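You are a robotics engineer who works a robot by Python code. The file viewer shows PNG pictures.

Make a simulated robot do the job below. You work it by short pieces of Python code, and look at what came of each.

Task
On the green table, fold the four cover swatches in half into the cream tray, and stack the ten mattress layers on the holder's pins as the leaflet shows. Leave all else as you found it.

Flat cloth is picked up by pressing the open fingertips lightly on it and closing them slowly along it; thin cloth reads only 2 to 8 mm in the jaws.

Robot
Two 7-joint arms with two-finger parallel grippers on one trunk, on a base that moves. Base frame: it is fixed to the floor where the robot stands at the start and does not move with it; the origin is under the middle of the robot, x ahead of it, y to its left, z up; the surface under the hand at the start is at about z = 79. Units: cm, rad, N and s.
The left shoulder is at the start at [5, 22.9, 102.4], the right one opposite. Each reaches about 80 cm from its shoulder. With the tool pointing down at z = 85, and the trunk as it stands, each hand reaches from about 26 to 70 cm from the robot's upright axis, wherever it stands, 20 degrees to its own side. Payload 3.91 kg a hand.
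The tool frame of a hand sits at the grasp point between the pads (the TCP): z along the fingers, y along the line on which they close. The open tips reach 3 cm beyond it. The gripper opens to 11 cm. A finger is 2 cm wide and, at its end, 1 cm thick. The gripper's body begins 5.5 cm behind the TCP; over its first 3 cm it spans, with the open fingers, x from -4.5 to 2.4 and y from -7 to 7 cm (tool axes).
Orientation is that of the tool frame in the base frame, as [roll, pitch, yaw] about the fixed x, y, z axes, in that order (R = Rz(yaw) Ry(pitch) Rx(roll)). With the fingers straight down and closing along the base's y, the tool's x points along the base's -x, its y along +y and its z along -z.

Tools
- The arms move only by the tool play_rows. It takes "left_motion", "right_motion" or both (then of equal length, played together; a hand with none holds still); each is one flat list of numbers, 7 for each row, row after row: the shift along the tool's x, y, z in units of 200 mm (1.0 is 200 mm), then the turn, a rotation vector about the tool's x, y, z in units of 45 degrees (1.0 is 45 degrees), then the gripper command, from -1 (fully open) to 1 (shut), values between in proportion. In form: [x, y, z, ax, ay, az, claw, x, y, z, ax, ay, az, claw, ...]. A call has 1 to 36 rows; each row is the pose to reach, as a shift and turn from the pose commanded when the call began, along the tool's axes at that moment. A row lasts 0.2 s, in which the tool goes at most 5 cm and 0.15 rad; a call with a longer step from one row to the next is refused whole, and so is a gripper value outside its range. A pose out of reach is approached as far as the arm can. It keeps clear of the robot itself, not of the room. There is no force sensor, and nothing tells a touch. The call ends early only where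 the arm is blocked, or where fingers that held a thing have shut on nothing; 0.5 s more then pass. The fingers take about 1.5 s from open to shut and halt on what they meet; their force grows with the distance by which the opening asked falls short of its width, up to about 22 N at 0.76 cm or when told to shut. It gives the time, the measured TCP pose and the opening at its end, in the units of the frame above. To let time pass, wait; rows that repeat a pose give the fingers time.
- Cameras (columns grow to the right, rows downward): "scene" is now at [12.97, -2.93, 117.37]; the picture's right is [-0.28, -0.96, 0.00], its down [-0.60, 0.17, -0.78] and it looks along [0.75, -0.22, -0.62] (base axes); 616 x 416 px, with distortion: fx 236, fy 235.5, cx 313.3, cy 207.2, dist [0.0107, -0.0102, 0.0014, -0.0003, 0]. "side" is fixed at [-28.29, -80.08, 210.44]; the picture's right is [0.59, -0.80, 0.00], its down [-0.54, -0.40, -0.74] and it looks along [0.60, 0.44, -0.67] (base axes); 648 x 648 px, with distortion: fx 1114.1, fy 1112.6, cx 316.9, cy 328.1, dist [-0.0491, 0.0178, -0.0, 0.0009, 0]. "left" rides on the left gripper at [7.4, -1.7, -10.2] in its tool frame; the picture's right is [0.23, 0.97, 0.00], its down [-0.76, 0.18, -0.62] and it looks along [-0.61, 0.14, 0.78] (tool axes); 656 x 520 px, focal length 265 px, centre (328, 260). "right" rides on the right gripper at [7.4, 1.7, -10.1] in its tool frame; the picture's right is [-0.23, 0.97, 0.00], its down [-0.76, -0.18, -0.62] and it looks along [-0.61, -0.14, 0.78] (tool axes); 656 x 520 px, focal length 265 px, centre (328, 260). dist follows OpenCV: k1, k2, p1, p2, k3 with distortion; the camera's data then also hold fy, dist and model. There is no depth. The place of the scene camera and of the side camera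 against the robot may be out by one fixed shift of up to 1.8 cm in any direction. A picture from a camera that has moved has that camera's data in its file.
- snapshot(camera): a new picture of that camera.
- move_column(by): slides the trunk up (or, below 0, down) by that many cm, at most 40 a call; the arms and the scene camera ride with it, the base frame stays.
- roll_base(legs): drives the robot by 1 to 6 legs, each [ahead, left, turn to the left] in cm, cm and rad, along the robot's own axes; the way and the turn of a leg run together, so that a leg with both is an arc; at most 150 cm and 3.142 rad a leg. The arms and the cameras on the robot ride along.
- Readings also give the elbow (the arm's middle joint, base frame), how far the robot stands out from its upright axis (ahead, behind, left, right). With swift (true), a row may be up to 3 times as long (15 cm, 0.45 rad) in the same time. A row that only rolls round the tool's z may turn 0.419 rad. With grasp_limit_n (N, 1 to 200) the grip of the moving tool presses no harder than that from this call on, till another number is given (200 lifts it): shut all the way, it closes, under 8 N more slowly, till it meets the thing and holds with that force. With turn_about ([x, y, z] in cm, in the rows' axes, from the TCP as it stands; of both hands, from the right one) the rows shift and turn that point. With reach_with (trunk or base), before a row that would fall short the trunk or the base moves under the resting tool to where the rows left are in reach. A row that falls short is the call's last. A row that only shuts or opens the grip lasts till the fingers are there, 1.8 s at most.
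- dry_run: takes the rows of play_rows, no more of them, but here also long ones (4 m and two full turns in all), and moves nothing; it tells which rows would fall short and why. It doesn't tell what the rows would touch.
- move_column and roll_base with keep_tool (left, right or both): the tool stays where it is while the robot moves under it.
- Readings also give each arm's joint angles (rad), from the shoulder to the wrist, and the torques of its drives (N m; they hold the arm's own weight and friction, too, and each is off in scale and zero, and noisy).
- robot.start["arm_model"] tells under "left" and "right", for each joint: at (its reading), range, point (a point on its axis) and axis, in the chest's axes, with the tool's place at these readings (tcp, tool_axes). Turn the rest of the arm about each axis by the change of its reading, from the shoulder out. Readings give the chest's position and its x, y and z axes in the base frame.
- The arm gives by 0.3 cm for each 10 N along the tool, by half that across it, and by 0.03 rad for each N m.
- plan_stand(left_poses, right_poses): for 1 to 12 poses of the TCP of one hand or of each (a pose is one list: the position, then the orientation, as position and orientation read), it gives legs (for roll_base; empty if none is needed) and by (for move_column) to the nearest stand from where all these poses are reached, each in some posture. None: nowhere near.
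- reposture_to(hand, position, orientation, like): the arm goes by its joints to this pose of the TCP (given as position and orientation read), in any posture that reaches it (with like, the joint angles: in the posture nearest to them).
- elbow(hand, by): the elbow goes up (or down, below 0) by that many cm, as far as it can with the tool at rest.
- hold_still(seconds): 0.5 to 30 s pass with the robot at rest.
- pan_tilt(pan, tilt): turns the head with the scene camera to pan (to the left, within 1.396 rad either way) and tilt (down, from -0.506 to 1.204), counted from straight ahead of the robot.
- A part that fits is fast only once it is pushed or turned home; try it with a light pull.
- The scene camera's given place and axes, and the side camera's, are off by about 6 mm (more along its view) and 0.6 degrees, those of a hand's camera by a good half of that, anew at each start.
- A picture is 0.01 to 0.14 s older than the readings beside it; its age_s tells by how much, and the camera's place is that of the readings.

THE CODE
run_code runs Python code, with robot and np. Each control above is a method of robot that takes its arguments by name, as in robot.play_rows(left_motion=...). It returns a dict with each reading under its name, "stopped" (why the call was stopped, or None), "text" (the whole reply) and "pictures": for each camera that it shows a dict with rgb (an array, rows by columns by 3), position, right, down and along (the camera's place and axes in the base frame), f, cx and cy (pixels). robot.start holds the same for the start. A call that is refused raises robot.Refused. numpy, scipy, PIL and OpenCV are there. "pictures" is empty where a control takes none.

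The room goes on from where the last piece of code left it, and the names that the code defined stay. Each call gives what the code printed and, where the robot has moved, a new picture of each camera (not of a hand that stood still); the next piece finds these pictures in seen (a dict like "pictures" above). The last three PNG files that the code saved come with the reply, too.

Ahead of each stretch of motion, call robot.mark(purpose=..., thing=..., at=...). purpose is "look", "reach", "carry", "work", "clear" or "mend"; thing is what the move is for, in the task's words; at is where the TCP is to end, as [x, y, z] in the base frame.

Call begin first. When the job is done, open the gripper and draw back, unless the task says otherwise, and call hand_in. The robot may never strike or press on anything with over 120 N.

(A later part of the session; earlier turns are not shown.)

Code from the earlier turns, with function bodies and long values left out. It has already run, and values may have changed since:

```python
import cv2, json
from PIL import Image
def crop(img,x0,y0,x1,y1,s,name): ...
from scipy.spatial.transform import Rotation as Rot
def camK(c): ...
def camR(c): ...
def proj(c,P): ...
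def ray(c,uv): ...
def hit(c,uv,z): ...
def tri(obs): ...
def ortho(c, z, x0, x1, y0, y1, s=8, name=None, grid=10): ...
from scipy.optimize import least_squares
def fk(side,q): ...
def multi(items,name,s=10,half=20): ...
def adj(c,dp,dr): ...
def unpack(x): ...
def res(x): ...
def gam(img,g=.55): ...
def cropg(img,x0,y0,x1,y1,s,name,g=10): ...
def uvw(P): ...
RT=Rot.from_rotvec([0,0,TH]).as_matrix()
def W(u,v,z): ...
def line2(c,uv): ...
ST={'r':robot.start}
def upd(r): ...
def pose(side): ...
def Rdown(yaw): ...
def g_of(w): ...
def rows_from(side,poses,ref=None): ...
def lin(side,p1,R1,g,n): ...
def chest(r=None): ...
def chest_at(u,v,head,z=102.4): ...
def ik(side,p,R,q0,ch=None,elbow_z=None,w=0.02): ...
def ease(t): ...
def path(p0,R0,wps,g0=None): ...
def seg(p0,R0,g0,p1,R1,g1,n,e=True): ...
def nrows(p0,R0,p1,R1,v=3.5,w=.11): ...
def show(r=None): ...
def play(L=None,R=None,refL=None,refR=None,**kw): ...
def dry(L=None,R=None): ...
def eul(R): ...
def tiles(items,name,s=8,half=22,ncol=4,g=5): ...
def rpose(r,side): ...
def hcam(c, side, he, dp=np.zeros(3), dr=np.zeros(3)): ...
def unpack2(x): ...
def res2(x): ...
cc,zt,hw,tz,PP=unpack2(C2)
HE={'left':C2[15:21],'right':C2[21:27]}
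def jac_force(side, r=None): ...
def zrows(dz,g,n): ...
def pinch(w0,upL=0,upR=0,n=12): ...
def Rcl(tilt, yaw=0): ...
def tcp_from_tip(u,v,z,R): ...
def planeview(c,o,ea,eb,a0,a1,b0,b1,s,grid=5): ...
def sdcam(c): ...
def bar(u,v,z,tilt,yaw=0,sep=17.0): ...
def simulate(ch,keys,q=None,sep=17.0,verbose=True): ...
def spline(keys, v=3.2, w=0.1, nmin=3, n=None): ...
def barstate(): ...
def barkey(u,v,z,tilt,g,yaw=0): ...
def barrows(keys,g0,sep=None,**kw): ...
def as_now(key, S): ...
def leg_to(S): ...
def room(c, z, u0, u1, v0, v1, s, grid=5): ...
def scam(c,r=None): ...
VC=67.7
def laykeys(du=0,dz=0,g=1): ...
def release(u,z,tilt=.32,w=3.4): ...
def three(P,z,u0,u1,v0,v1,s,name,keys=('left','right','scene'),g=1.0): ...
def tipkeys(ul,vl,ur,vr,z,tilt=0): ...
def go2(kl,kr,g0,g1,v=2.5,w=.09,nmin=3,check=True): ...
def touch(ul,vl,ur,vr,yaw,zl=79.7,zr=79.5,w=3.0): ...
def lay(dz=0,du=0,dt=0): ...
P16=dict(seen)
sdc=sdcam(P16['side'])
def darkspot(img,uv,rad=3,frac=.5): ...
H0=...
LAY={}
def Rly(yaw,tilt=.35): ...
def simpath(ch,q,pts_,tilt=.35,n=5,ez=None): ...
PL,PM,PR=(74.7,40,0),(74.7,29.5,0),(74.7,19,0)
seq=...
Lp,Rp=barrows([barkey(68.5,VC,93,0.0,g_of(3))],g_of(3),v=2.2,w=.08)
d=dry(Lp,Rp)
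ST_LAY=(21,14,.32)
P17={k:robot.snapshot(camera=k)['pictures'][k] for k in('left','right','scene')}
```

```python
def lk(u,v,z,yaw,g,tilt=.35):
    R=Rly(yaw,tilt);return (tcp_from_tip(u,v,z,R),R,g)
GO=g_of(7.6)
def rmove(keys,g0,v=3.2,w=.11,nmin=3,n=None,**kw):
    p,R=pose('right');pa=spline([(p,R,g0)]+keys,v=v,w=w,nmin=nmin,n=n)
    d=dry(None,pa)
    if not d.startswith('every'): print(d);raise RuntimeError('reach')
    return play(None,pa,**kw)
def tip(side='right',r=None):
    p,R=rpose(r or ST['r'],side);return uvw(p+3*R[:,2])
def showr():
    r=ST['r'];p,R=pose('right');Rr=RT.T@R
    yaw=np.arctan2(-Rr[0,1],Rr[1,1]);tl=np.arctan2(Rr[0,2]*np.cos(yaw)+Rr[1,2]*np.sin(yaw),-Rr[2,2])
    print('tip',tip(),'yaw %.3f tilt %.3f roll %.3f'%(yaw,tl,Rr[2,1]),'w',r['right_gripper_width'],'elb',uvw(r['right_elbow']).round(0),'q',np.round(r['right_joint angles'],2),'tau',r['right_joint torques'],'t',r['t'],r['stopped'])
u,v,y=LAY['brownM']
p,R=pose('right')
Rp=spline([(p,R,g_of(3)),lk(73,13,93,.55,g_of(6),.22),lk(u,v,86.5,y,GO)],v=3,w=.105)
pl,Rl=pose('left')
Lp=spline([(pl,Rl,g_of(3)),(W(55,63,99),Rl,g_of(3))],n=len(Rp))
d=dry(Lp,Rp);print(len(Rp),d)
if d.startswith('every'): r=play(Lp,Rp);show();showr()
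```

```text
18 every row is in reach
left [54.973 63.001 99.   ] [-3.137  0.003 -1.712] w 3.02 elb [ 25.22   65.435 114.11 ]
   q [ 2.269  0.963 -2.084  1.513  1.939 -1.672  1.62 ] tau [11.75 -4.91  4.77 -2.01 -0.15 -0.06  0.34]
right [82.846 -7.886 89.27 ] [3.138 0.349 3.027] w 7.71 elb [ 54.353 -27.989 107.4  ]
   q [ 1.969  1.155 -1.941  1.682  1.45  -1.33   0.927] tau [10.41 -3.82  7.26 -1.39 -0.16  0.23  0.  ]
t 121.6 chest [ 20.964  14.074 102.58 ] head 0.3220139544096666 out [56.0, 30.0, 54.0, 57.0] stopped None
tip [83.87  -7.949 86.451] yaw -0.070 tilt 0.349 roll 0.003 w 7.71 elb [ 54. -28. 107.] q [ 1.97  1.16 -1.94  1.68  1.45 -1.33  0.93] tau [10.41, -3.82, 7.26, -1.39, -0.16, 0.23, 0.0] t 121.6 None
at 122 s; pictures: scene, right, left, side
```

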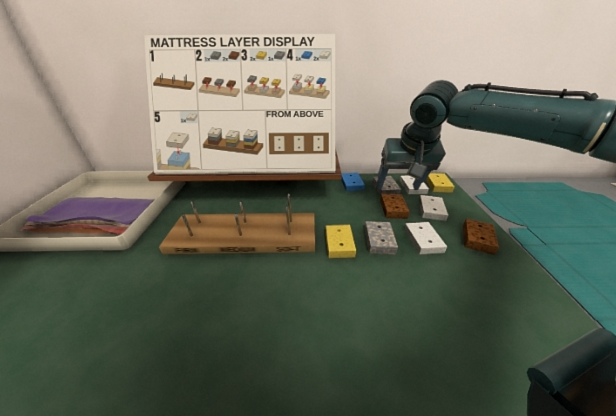

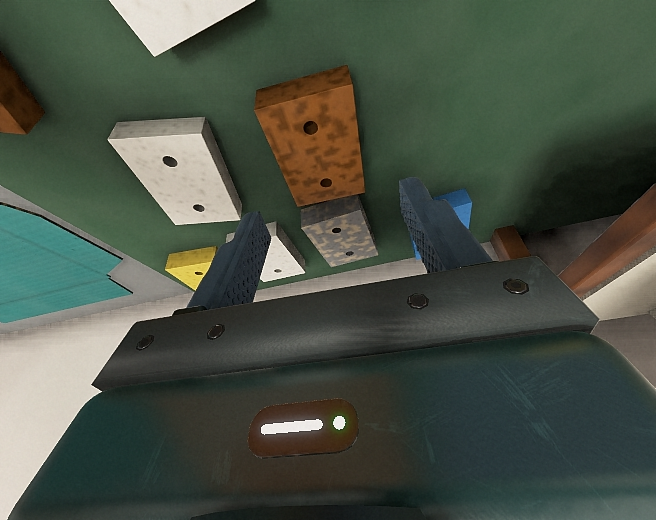

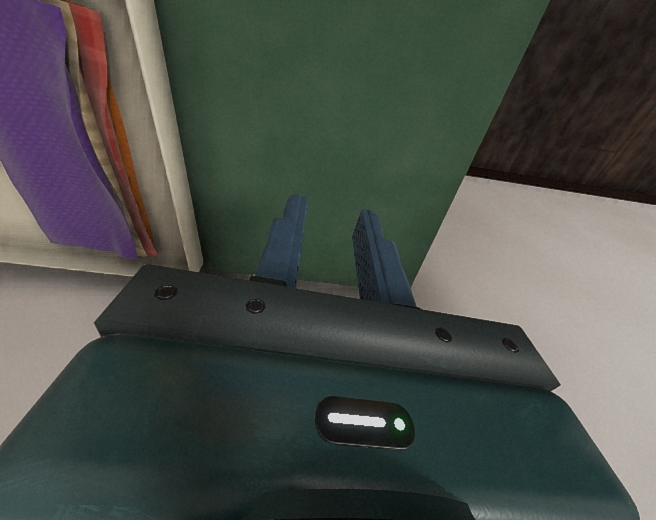

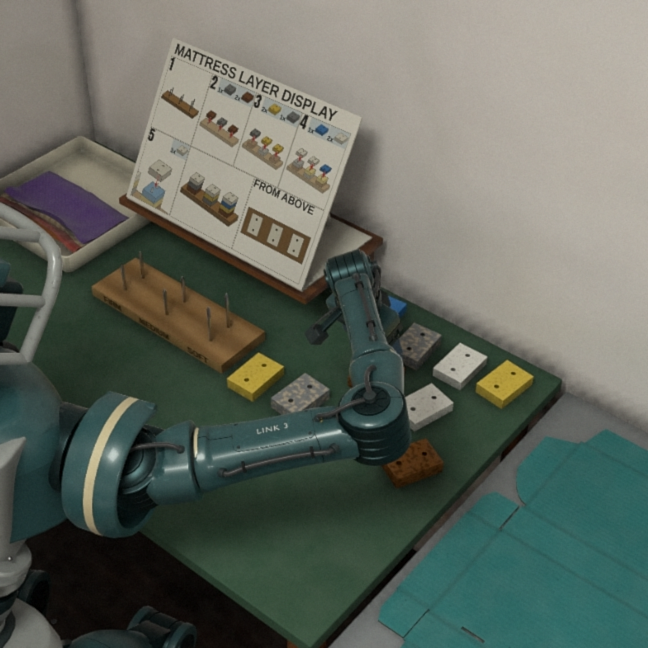

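```python
P18=dict(seen);R18=ST['r']
def rc(P): return hcam(P['right'],'right',HE['right'])
tiles([(gam(P18['right']['rgb'],.7),x) for x in [(310,127),(326,182),(256,110),(352,84),(365,193),(298,207),(257,90),(348,66),(170,161),(198,208),(108,139),(203,135)]],'a.png',s=11,half=14)
ortho_=room(rc(P18),81.8,76,102,-30,8,32,grid=2);Image.fromarray(ortho_).save('b.png')
```

```text
at 122 s; pictures: a.png, b.png
```

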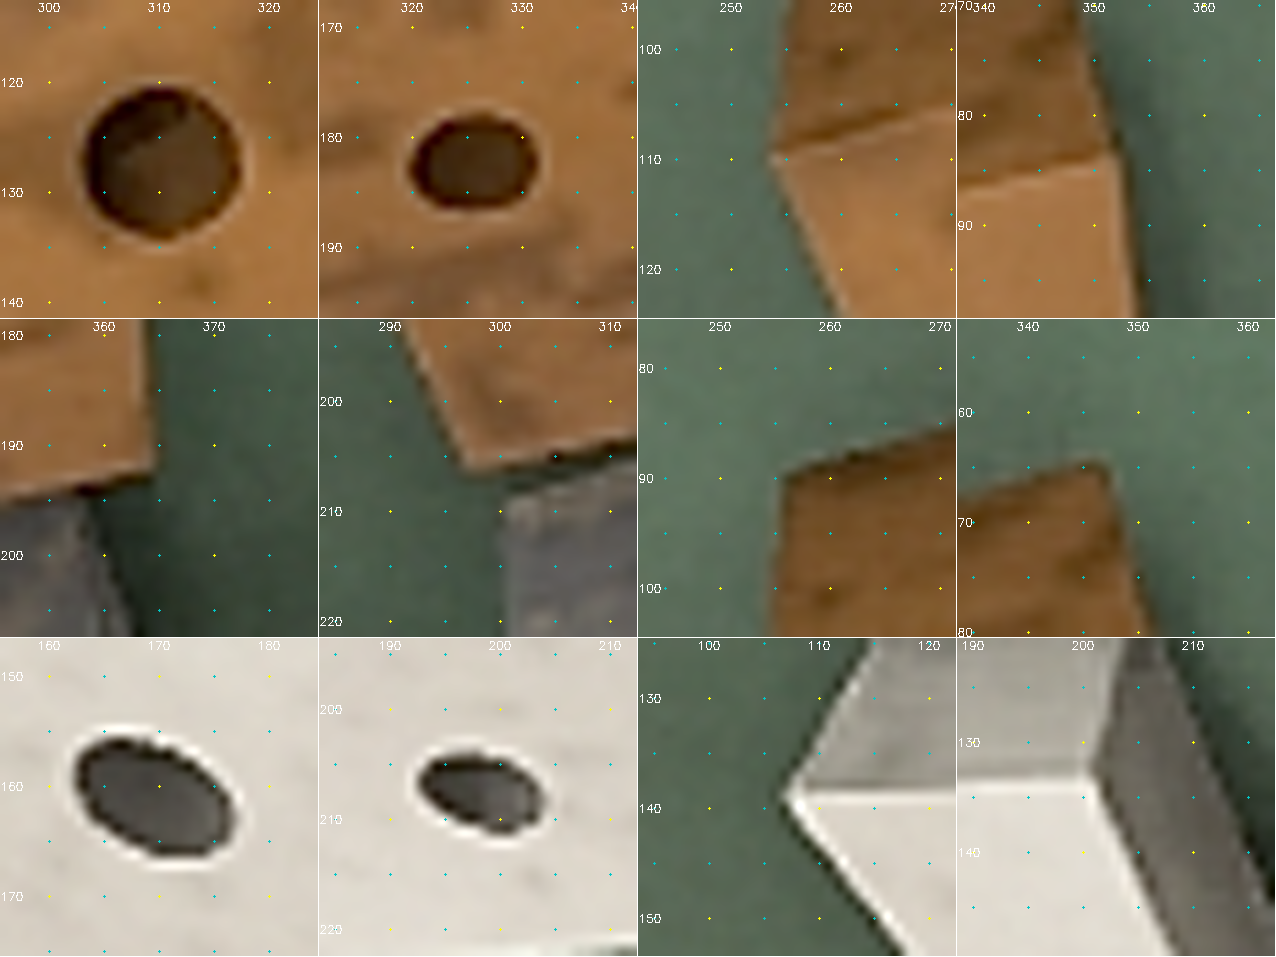

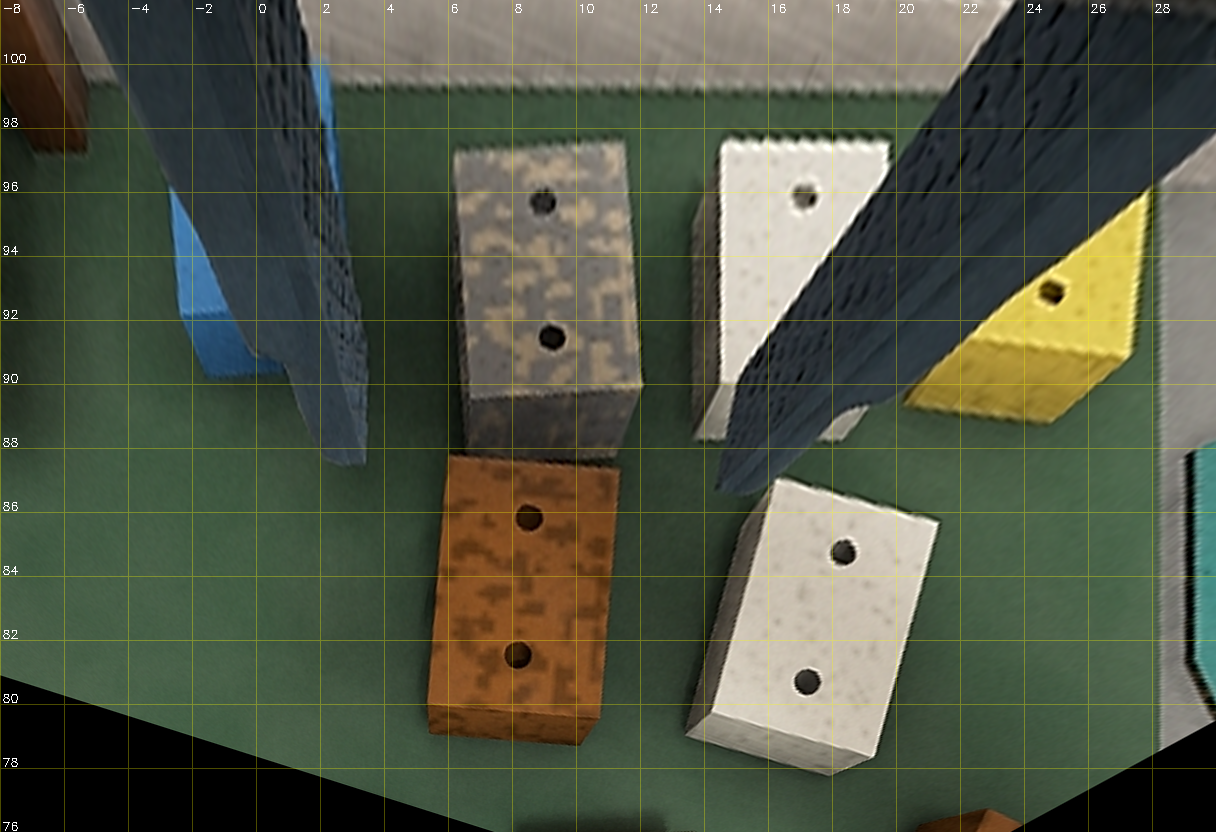

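```python
def lpts(x,loc):
    u,v,z,y=x[:4];c,s=np.cos(y),np.sin(y)
    return np.array([W(u+c*a-s*b,v+s*a+c*b,z+h) for a,b,h in loc])
c=rc(P18)
obs=np.array([(310.2,127.3),(325.7,182.3),(253.5,109.3),(352.2,83.6),(364.7,192.6),(296.6,206.7),(255.8,89.2),(347,64)])
def f(x):
    Lh,Wh,T=x[4:7]
    loc=[(-2.2,0,0),(2.2,0,0),(-Lh,-Wh,0),(-Lh,Wh,0),(Lh,Wh,0),(Lh,-Wh,0),(-Lh,-Wh,-T),(-Lh,Wh,-T)]
    return (proj(c,lpts(x,loc))-obs).ravel()
s=least_squares(f,[83.8,-8,81.5,-.08,4,2.75,2]);print(s.x,s.fun.round(2))
def findhole(c,P,normal_R=None,search=.9,dbg=None):
    # rectify a patch round P, find the dark disc, return its pixel
    Rm=RT if normal_R is None else normal_R;s=40;h=search+.75
    a=np.arange(-h,h+1e-6,1/s);A_,B_=np.meshgrid(a,a)
    Q=P+A_.reshape(-1,1)*Rm[:,0]+B_.reshape(-1,1)*Rm[:,1]
    uv=proj(c,Q).astype(np.float32)
    im=cv2.remap(c['rgb'],uv[:,0].reshape(A_.shape),uv[:,1].reshape(A_.shape),cv2.INTER_CUBIC)
    g=np.log(im.max(2).astype(np.float32)+12)
    k=np.arange(-26,27);rr=np.hypot(*np.meshgrid(k,k))/s
    ker=np.where(rr<.39,-1/(rr<.39).sum(),np.where((rr>.47)&(rr<.63),1/((rr>.47)&(rr<.63)).sum(),0)).astype(np.float32)
    sc_=cv2.filter2D(g,-1,ker);sc_[np.hypot(A_,B_)>search]=-9
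    iy,ix=np.unravel_index(sc_.argmax(),sc_.shape)
    # refine by the rim: steepest rise along rays, robust circle fit
    gl=cv2.GaussianBlur(im.max(2).astype(np.float32),(0,0),1.2);cx,cy=float(ix),float(iy)
    for it in range(2):
        th=np.linspace(0,2*np.pi,48,endpoint=False);rs=np.arange(.28*s,.58*s,.25)
        X=(cx+np.outer(np.cos(th),rs)).astype(np.float32);Y=(cy+np.outer(np.sin(th),rs)).astype(np.float32)
        pr=cv2.remap(gl,X,Y,cv2.INTER_CUBIC);d=cv2.GaussianBlur(np.gradient(pr,axis=1),(7,1),2);j=d.argmax(1)
        px,py=X[np.arange(48),j],Y[np.arange(48),j]
        o=least_squares(lambda z:np.hypot(px-z[0],py-z[1])-z[2],[cx,cy,.42*s],loss='cauchy',f_scale=.6);cx,cy=o.x[:2]
    Pc=P+(cx/s-h)*Rm[:,0]+(cy/s-h)*Rm[:,1]
    if dbg is not None:
        t=cv2.resize(im,None,fx=2,fy=2);cv2.circle(t,(int(2*cx+1),int(2*cy+1)),int(2*o.x[2]),(0,255,0),1);dbg.append(cv2.resize(t,(240,240)))
    return proj(c,Pc)[0],o.x[2]/s,float(sc_.max())
def fitlayer(P,guess,ztop,search=.9,dbg=None,c=None):
    c=c or rc(P);x=[guess[0],guess[1],ztop,guess[2]];hs=[findhole(c,Q,search=search,dbg=dbg) for Q in lpts(x,[(-2.2,0,0),(2.2,0,0)])]
    uv=np.array([h[0] for h in hs]);Q=np.array([uvw(q) for q in hit(c,uv,ztop)]);d=Q[1]-Q[0];m=Q.mean(0)
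    k=4.4/np.linalg.norm(d);cp=uvw(c['position']);m2=cp+(m-cp)*k
    return dict(u=m[0],v=m[1],yaw=np.arctan2(d[1],d[0]),sp=np.linalg.norm(d),free=m2,px=uv,r=[h[1] for h in hs],sc=[h[2] for h in hs])
dbg=[]
for n,z in (('brownM',81.5),('whiteM',81.2),('grayF',81.5)): print(n,fitlayer(P18,LAY[n],z,dbg=dbg))
Image.fromarray(np.hstack(dbg)).save('a.png')
```

```text
[83.905 -8.408 81.505 -0.085  3.999  2.76   2.207] [-0.02  0.19 -0.24  0.34 -0.01  0.06  0.   -0.22  0.02 -0.25  0.13 -0.12  0.03 -0.14  0.07  0.14]
brownM {'u': np.float64(83.90761609616811), 'v': np.float64(-8.39931284551361), 'yaw': np.float64(-0.08106806208131521), 'sp': np.float64(4.390679288215963), 'free': array([83.931, -8.405, 81.468]), 'px': array([[310.198, 127.532],
       [325.69 , 182.505]]), 'r': [np.float64(0.4301133636961919), np.float64(0.42683287520385116)], 'sc': [1.0521397590637207, 1.0528137683868408]}
whiteM {'u': np.float64(83.12231773465413), 'v': np.float64(-18.26355100923446), 'yaw': np.float64(-0.2711785194961986), 'sp': np.float64(4.35581596211018), 'free': array([ 83.227, -18.39 ,  81.044]), 'px': array([[169.562, 161.2  ],
       [198.428, 207.585]]), 'r': [np.float64(0.41933371097981553), np.float64(0.40748278971320284)], 'sc': [1.4296962022781372, 1.398924708366394]}
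grayF {'u': np.float64(94.00079533251004), 'v': np.float64(-9.16702246136358), 'yaw': np.float64(0.06658102212483752), 'sp': np.float64(4.330392947603888), 'free': array([94.342, -9.221, 81.258]), 'px': array([[336.092, 230.031],
       [349.216, 253.077]]), 'r': [np.float64(0.4101725305937274), np.float64(0.4112461766046874)], 'sc': [1.7018086910247803, 0.9982911944389343]}
at 122 s; pictures: a.png
```

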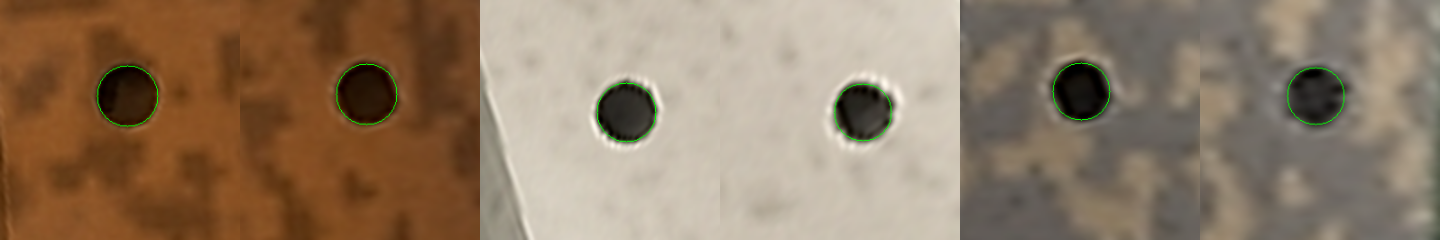

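```python
def grasp(u,v,yaw,z,tilt=.35):
    p,R=pose('right');t=tip()
    pa=spline([(p,R,GO),lk(u,v,max(z+2.8,min(t[2]-2,z+4)),yaw,GO,tilt),lk(u,v,z,yaw,GO,tilt)],v=1.5,nmin=4)
    r=play(None,pa);showr()
    r=upd(robot.play_rows(right_motion=[0,0,0,0,0,0,1],grasp_limit_n=8));showr()
    return r
r=grasp(83.9,-8.4,-.083,80.25)
```

```text
tip [83.819 -8.383 80.273] yaw -0.085 tilt 0.351 roll -0.006 w 7.71 elb [ 55. -28. 106.] q [ 1.84  1.16 -1.97  1.69  1.36 -1.21  0.99] tau [10.77, -1.67, 6.86, -0.56, -0.3, 0.26, 0.04] t 123.1 None
tip [83.889 -8.38  80.293] yaw -0.085 tilt 0.351 roll -0.006 w 4.7 elb [ 55. -28. 106.] q [ 1.84  1.16 -1.97  1.69  1.36 -1.21  0.98] tau [10.54, -3.05, 6.92, -0.67, -0.17, 0.28, -0.03] t 126.2 None
at 126 s; pictures: scene, right, side
```

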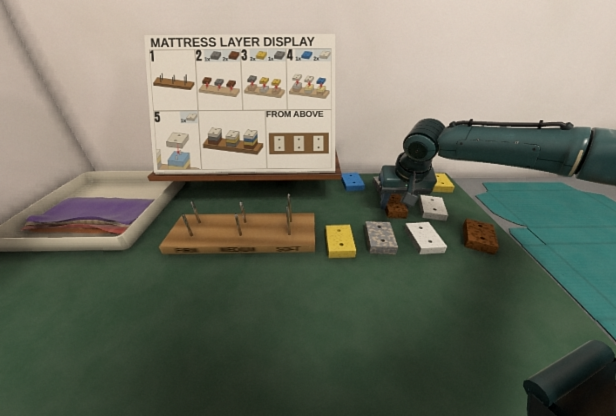

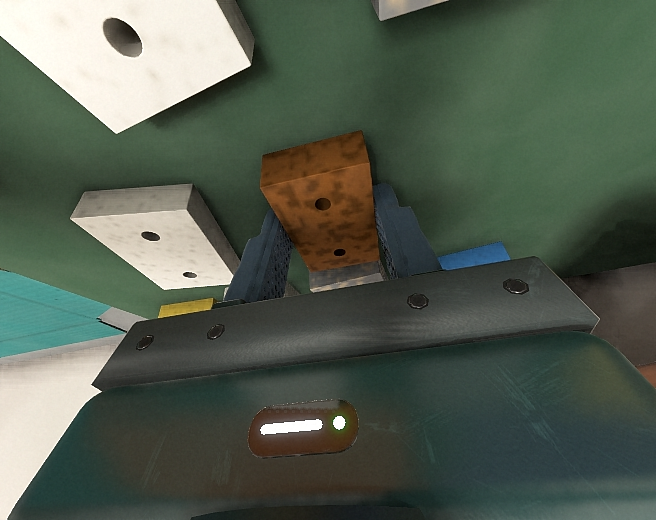

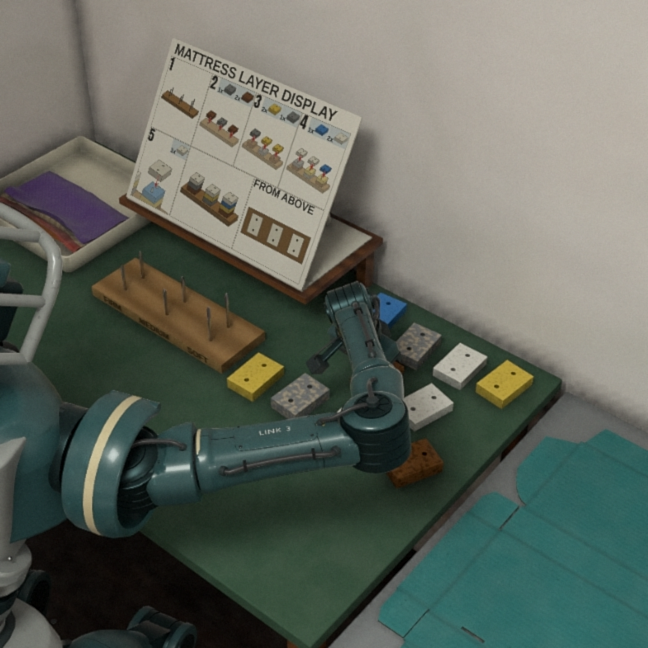

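```python
P19=dict(seen);R19=ST['r']
crop(gam(P19['right']['rgb'],.7),230,115,450,305,5,'a.png')
dbg=[];fl=fitlayer(P19,(83.9,-8.4,-.083),81.5,dbg=dbg);print(fl)
c=rc(P19);im=gam(P19['right']['rgb'],.7)
def overlay(c,x,T,name,box=(230,115,450,305),s=5,extra=None):
    im=cv2.resize(gam(c['rgb'],.7)[box[1]:box[3],box[0]:box[2]],None,fx=s,fy=s,interpolation=cv2.INTER_CUBIC)
    def px(P): return ((proj(c,P)-box[:2]+.5)*s).round().astype(np.int32)
    if x is not None:
        for h in (0,-T): cv2.polylines(im,[px(lpts(x,[(-4,-2.76,h),(-4,2.76,h),(4,2.76,h),(4,-2.76,h)]))],True,(0,255,0),1)
    for seg_ in extra or []: cv2.polylines(im,[px(np.array(seg_))],False,(0,255,255),1)
    Image.fromarray(im).save(name)
overlay(c,[fl['u'],fl['v'],81.5,fl['yaw']],2.2,'b.png')
```

```text
{'u': np.float64(84.05600338414959), 'v': np.float64(-8.552907266742995), 'yaw': np.float64(-0.08252743565955732), 'sp': np.float64(4.388682101645193), 'free': array([84.085, -8.559, 81.477]), 'px': array([[322.554, 203.934],
       [339.134, 252.101]]), 'r': [np.float64(0.39550972576020194), np.float64(0.38446037267680644)], 'sc': [0.8226190209388733, 1.4354714155197144]}
at 126 s; pictures: a.png, b.png
```

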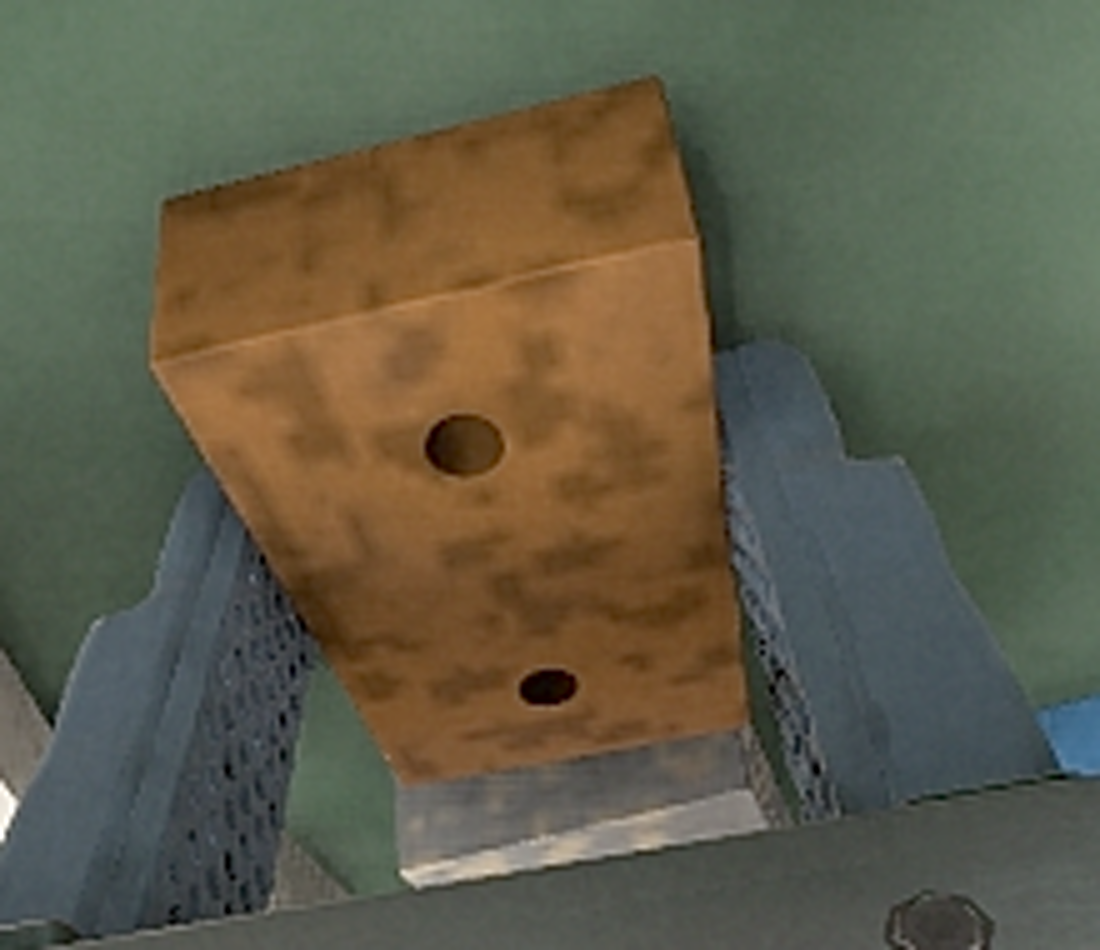

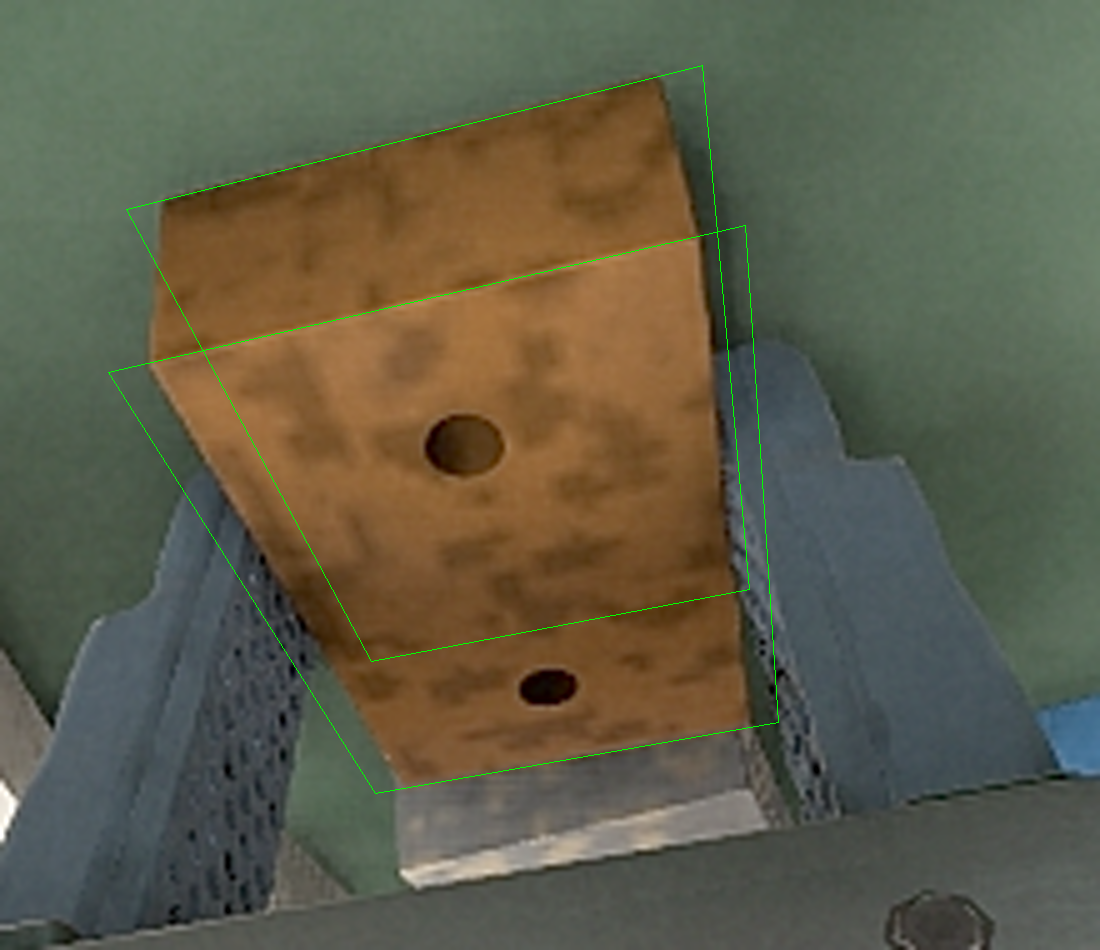

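```python
robot.mark(purpose='carry',thing='brown mattress layer to the left pins',at=[float(x) for x in W(73.7,39.7,85.4)])
def carry(u,v,z,yaw=0,via=None,zc=None,tilt=.35):
    t=tip();p,R=pose('right');Rr=RT.T@R;y0=np.arctan2(-Rr[0,1],Rr[1,1]);zc=zc or max(z,92)
    keys=[lk(t[0]-.1,t[1],t[2]+3.2,y0,1,tilt)]
    keys+=[lk(*x,1,tilt) for x in (via or [(min(t[0],75.5),max(t[1]+3,6),zc-.8,(y0+yaw*2)/3)])]
    keys+=[lk(u,v,z,yaw,1,tilt)]
    r=rmove(keys,1,v=3.0,grasp_limit_n=3.5);showr();return r
r=carry(74.7,39.7,92.2)
```

```text
tip [74.837 39.628 92.343] yaw -0.006 tilt 0.351 roll 0.005 w 4.62 elb [ 57.  11. 111.] q [ 1.87 -0.22 -1.76  0.77  1.62 -1.51  1.3 ] tau [15.52, 3.15, 4.11, -2.07, -0.34, 0.23, 0.1] t 130.5 None
at 130 s; pictures: scene, right, side
```

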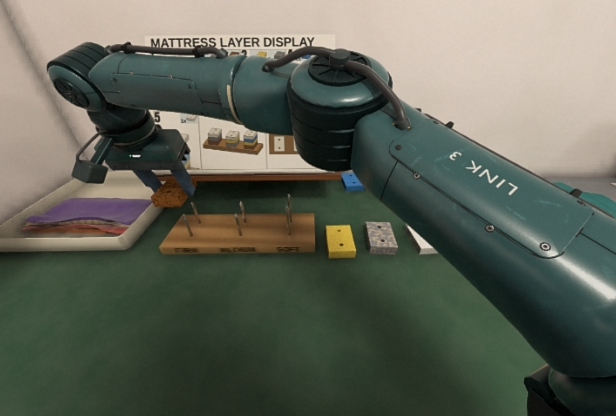

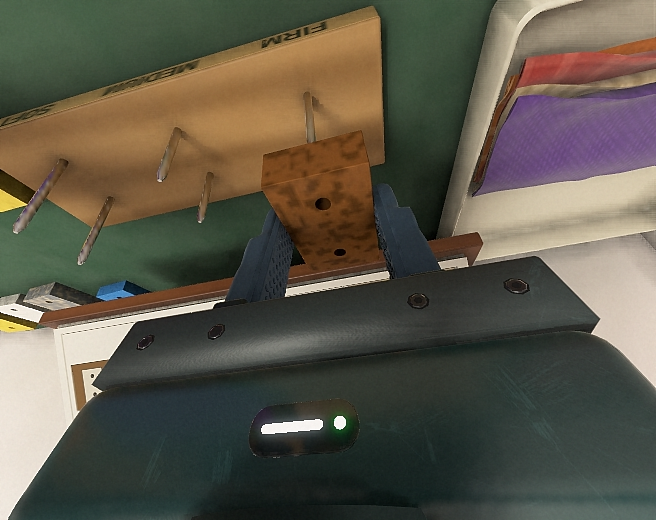

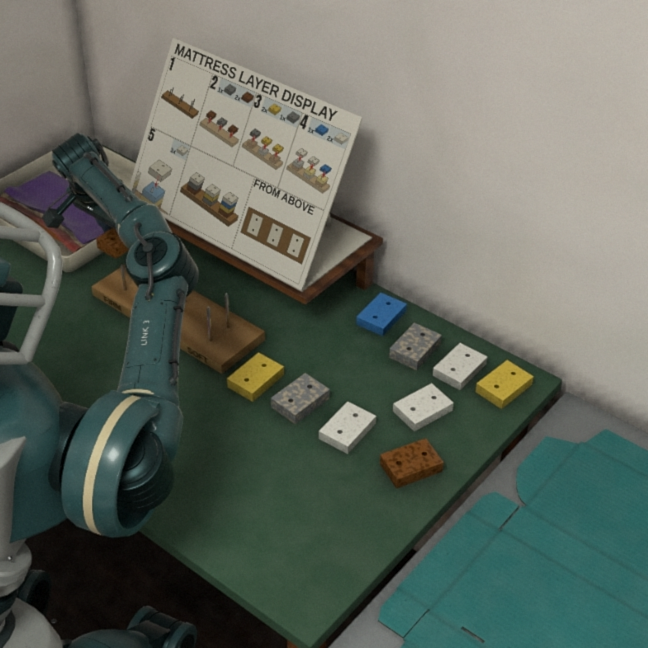

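```python
P20=dict(seen);R20=ST['r']
I=gam(P20['right']['rgb'],.8);J=gam(P17['right']['rgb'],.8)
tiles([(I,x) for x in [(308,98),(310,135),(177,133),(161,177),(210,177),(201,218),(62,164),(18,228),(110,201),(81,260),(379,17),(383,163)]],'a.png',s=11,half=14)
tiles([(J,x) for x in [(277,112),(222,132),(322,218),(322,242),(360,247)]],'b.png',s=10,half=20,ncol=3)
```

```text
at 130 s; pictures: a.png, b.png
```

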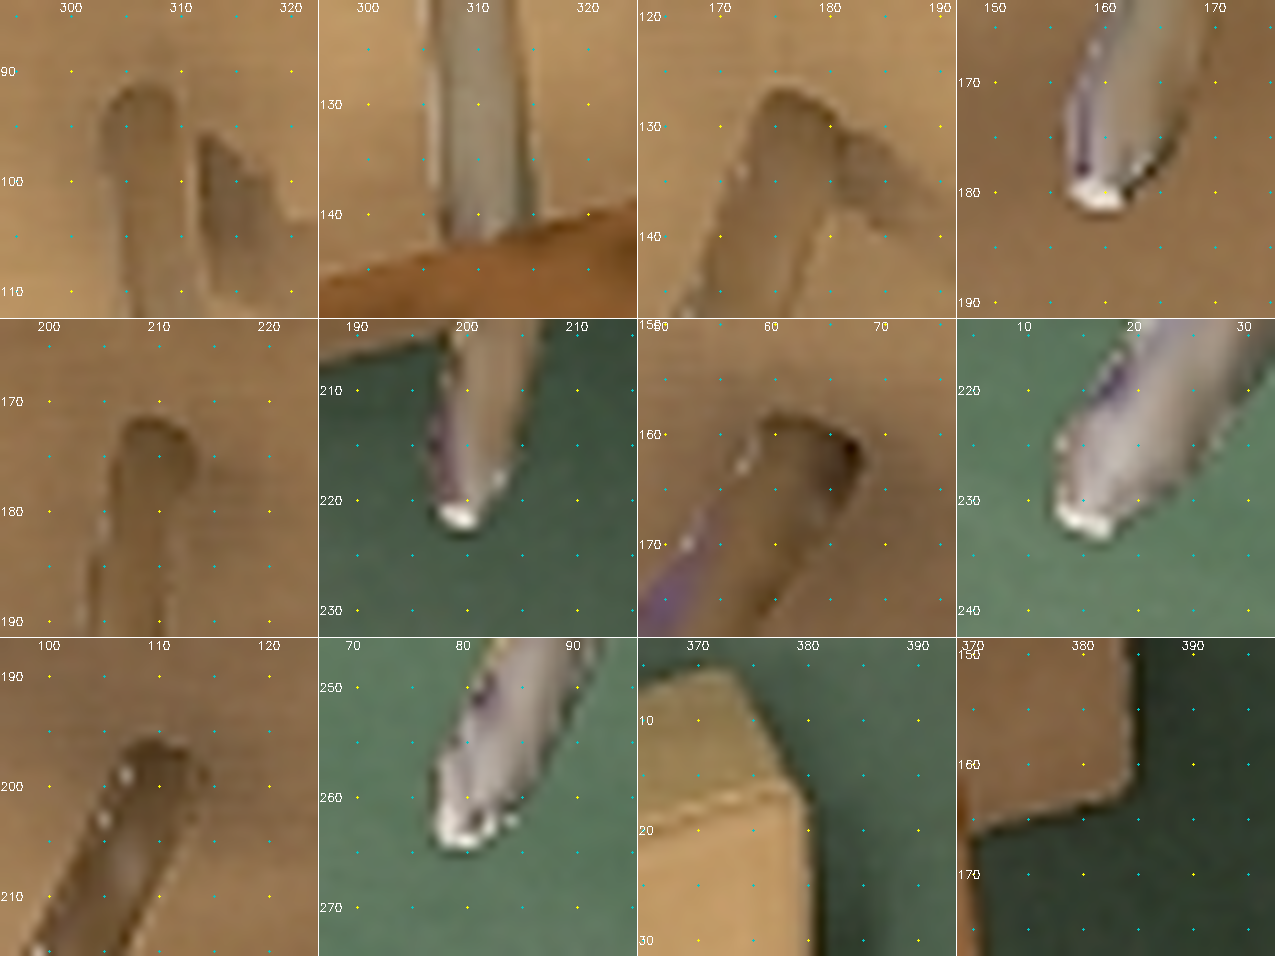

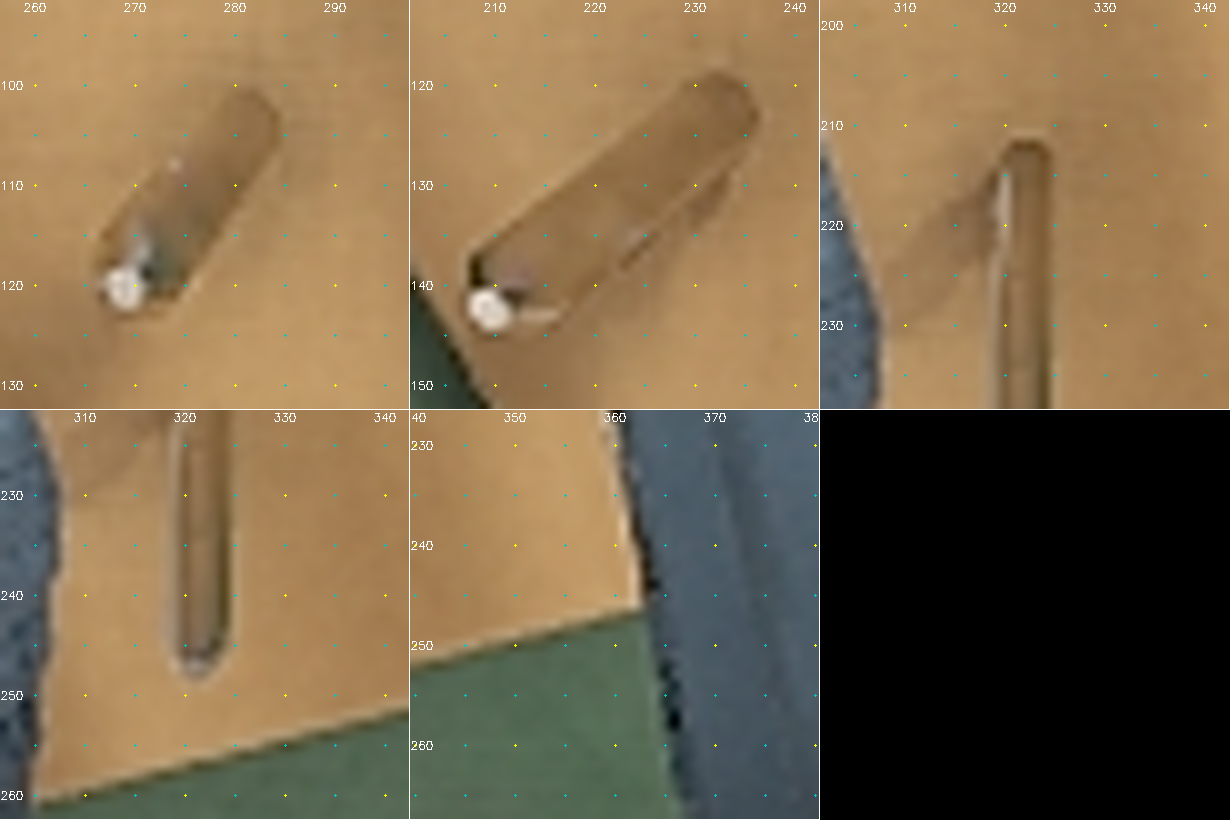

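```python
def hpts(x,keys):
    u,v,z,y,p,hL,hM,hR=x[:8];out=[]
    for k in keys:
        b={'L':p,'M':0,'R':-p}[k[0]];a=-2.2 if k[1]=='n' else 2.2;h={'L':hL,'M':hM,'R':hR}[k[0]] if k[2]=='t' else 0
        out.append((a,b,h))
    return lpts(x,out)
o20={'Lnb':(307,95.2),'Mnb':(177,130.3),'Mnt':(159.2,180.6),'Mfb':(209.7,174.4),'Mft':(199.2,221.5),'Rnb':(63.3,161.3),'Rnt':(15.5,232),'Rfb':(110,198.8),'Rft':(79.5,263.5)}
o17={'Mnt':(269.1,120.2),'Mnb':(281.1,103.7),'Mft':(209.6,142.2),'Mfb':(233,122.2),'Lnb':(322,213.7),'Lnt':(321.3,247)}
def rot_cam(c,dp,dr):
    c2=dict(c);c2['position']=np.array(c['position'])+dp;c2['right'],c2['down'],c2['along']=camR(c)@Rot.from_rotvec(dr).as_matrix().T;return c2
c20,c17=rc(P20),rc(P17)
def f(x):
    a=rot_cam(c20,np.zeros(3),x[8:11]);b=rot_cam(c17,x[11:14],x[14:17])
    return np.r_[((proj(a,hpts(x,o20))-np.array(list(o20.values())))/.4).ravel(),((proj(b,hpts(x,o17))-np.array(list(o17.values())))/.4).ravel(),x[8:11]/.005,x[11:14]/.25,x[14:17]/.005]
s=least_squares(f,[74.7,29.4,81.5,0,10.55,5.7,5.7,7.2]+[0]*9);HX=s.x;print(s.x,s.fun.round(1))
print('sd',np.sqrt(np.diag(np.linalg.inv(s.jac.T@s.jac))))
print(np.array([uvw(p) for p in hpts(HX,['Lnt','Lft','Mnt','Mft','Rnt','Rft'])]))
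print('direct',uvw(hit(c20,o20['Lnb'],HX[2])[0]),uvw(hit(c20,(379.2,15.7),HX[2])[0]),uvw(hit(c20,(384.7,162.6),HX[2])[0]))
t=tip();fl=fitlayer(P20,(t[0]+.17,t[1]-.17,0),t[2]+1.2);print(t,fl)
```

```text
[75.481 28.576 81.966 -0.017 10.494  5.845  5.692  7.413  0.005  0.003 -0.001  0.146 -0.359  0.159  0.008 -0.     0.001] [-0.4  0.1  0.2  0.4 -0.1 -0.2  0.1 -0.5  0.7  0.6 -0.8  0.4 -0.2 -0.3  0.9 -0.8 -0.2  0.2 -0.4 -0.8  0.3  1.1 -0.4 -0.7  0.1  0.5  0.9  0.1 -0.3
 -0.   1.   0.6 -0.2  0.6 -1.4  0.6  1.6 -0.   0.2]
sd [0.075 0.082 0.123 0.004 0.048 0.088 0.05  0.046 0.003 0.003 0.004 0.1   0.108 0.105 0.003 0.003 0.004]
[[73.456 39.105 87.812]
 [77.855 39.032 87.812]
 [73.281 28.613 87.658]
 [77.681 28.54  87.658]
 [73.107 18.12  89.38 ]
 [77.507 18.047 89.38 ]]
direct [73.54  39.027 81.966] [70.335 44.491 81.966] [81.25  44.404 81.966]
[74.837 39.628 92.343] {'u': np.float64(75.03694103000149), 'v': np.float64(39.47446488324044), 'yaw': np.float64(-0.0005788124644143245), 'sp': np.float64(4.417436942811108), 'free': array([74.992, 39.481, 93.578]), 'px': array([[322.73 , 203.66 ],
       [339.493, 252.051]]), 'r': [np.float64(0.3948232941296882), np.float64(0.37651466213934875)], 'sc': [0.9337030649185181, 1.4008548259735107]}
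at 130 s; pictures: none, as the robot has not moved
```

```python
def near(u,v,z,yaw,g=1,n=4,tilt=.35,**kw):
    p,R=pose('right');k=lk(u,v,z,yaw,g,tilt)
    r=play(None,seg(p,R,g,k[0],k[1],g,n),**kw);showr();return r
r=near(75.52,39.2,89.3,-.021)
P21={'right':robot.snapshot(camera='right')['pictures']['right']};R21=ST['r']
def pinlines(x):
    L_=[]
    for k in 'LMR':
        for m in 'nf':
            b,t=hpts(x,[k+m+'b',k+m+'t']);th=np.linspace(0,2*np.pi,17)
            for cpt,rr in((b,.3),(t,.14)): L_.append([cpt+rr*np.array([np.cos(a),np.sin(a),0]) for a in th])
            L_.append([b,t])
    return L_
overlay(rot_cam(rc(P21),np.zeros(3),HX[8:11]),None,0,'a.png',box=(80,70,400,310),s=4,extra=pinlines(HX))
```

```text
tip [75.443 39.231 89.313] yaw -0.014 tilt 0.351 roll -0.003 w 4.62 elb [ 58.  11. 110.] q [ 1.82 -0.21 -1.78  0.79  1.58 -1.48  1.33] tau [16.31, 3.01, 4.05, -1.8, -0.36, 0.14, 0.03] t 131.8 None
at 132 s; pictures: scene, right, side, a.png
```

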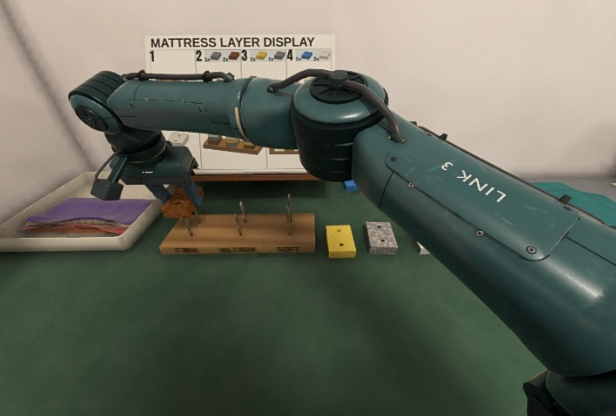

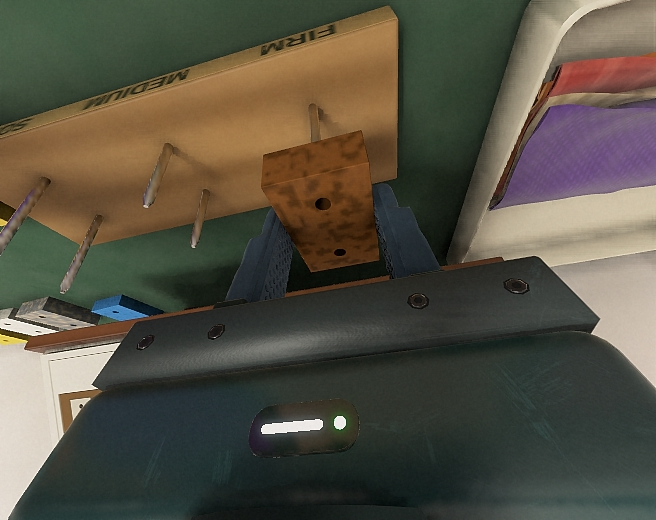

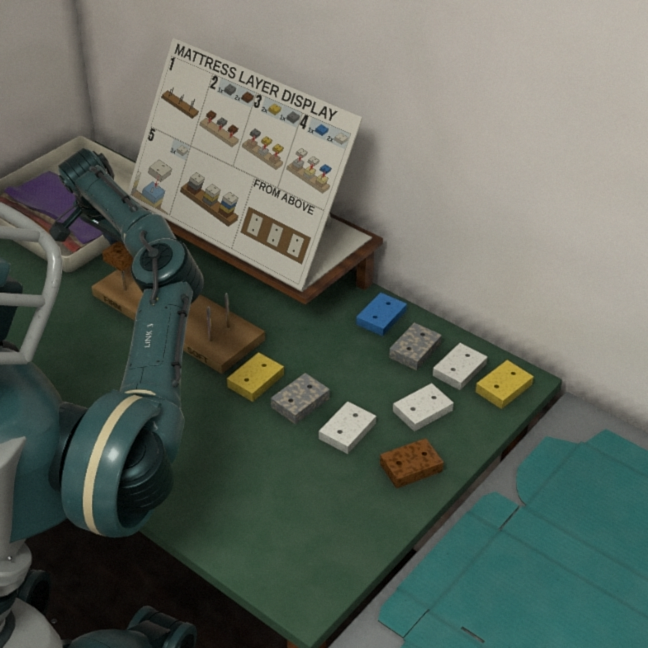

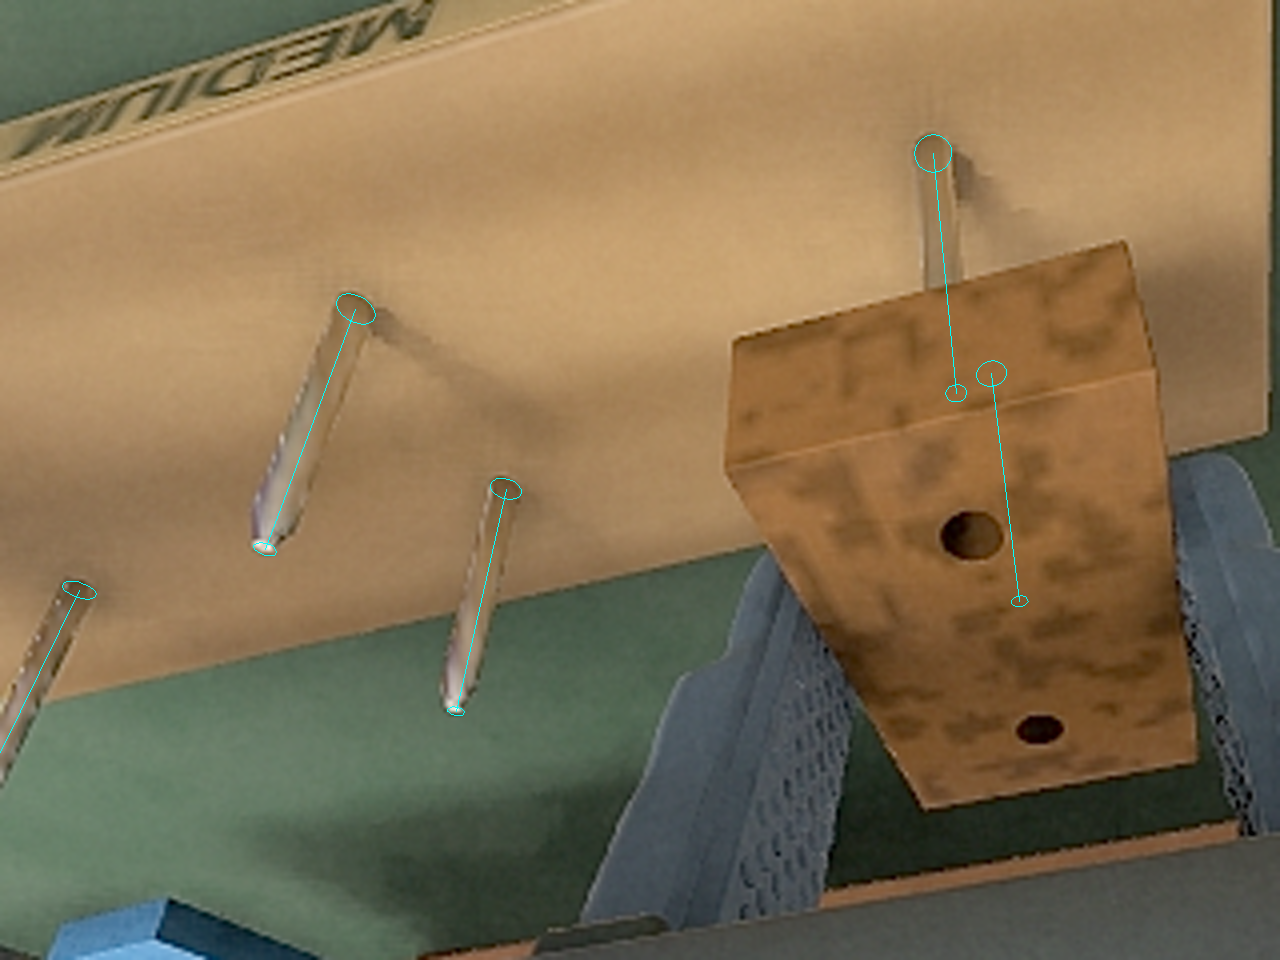

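```python
r=near(75.52,39.2,86.2,-.017,n=6)
P22={'right':robot.snapshot(camera='right')['pictures']['right']}
overlay(rot_cam(rc(P22),np.zeros(3),HX[8:11]),None,0,'a.png',box=(80,70,400,310),s=4,extra=pinlines(HX))
```

```text
tip [75.613 39.152 86.195] yaw -0.024 tilt 0.353 roll 0.005 w 4.62 elb [ 58.  11. 108.] q [ 1.78 -0.2  -1.83  0.83  1.58 -1.42  1.37] tau [15.27, 1.84, 4.21, -1.94, -0.36, 0.14, 0.1] t 133.3 None
at 133 s; pictures: scene, right, side, a.png
```

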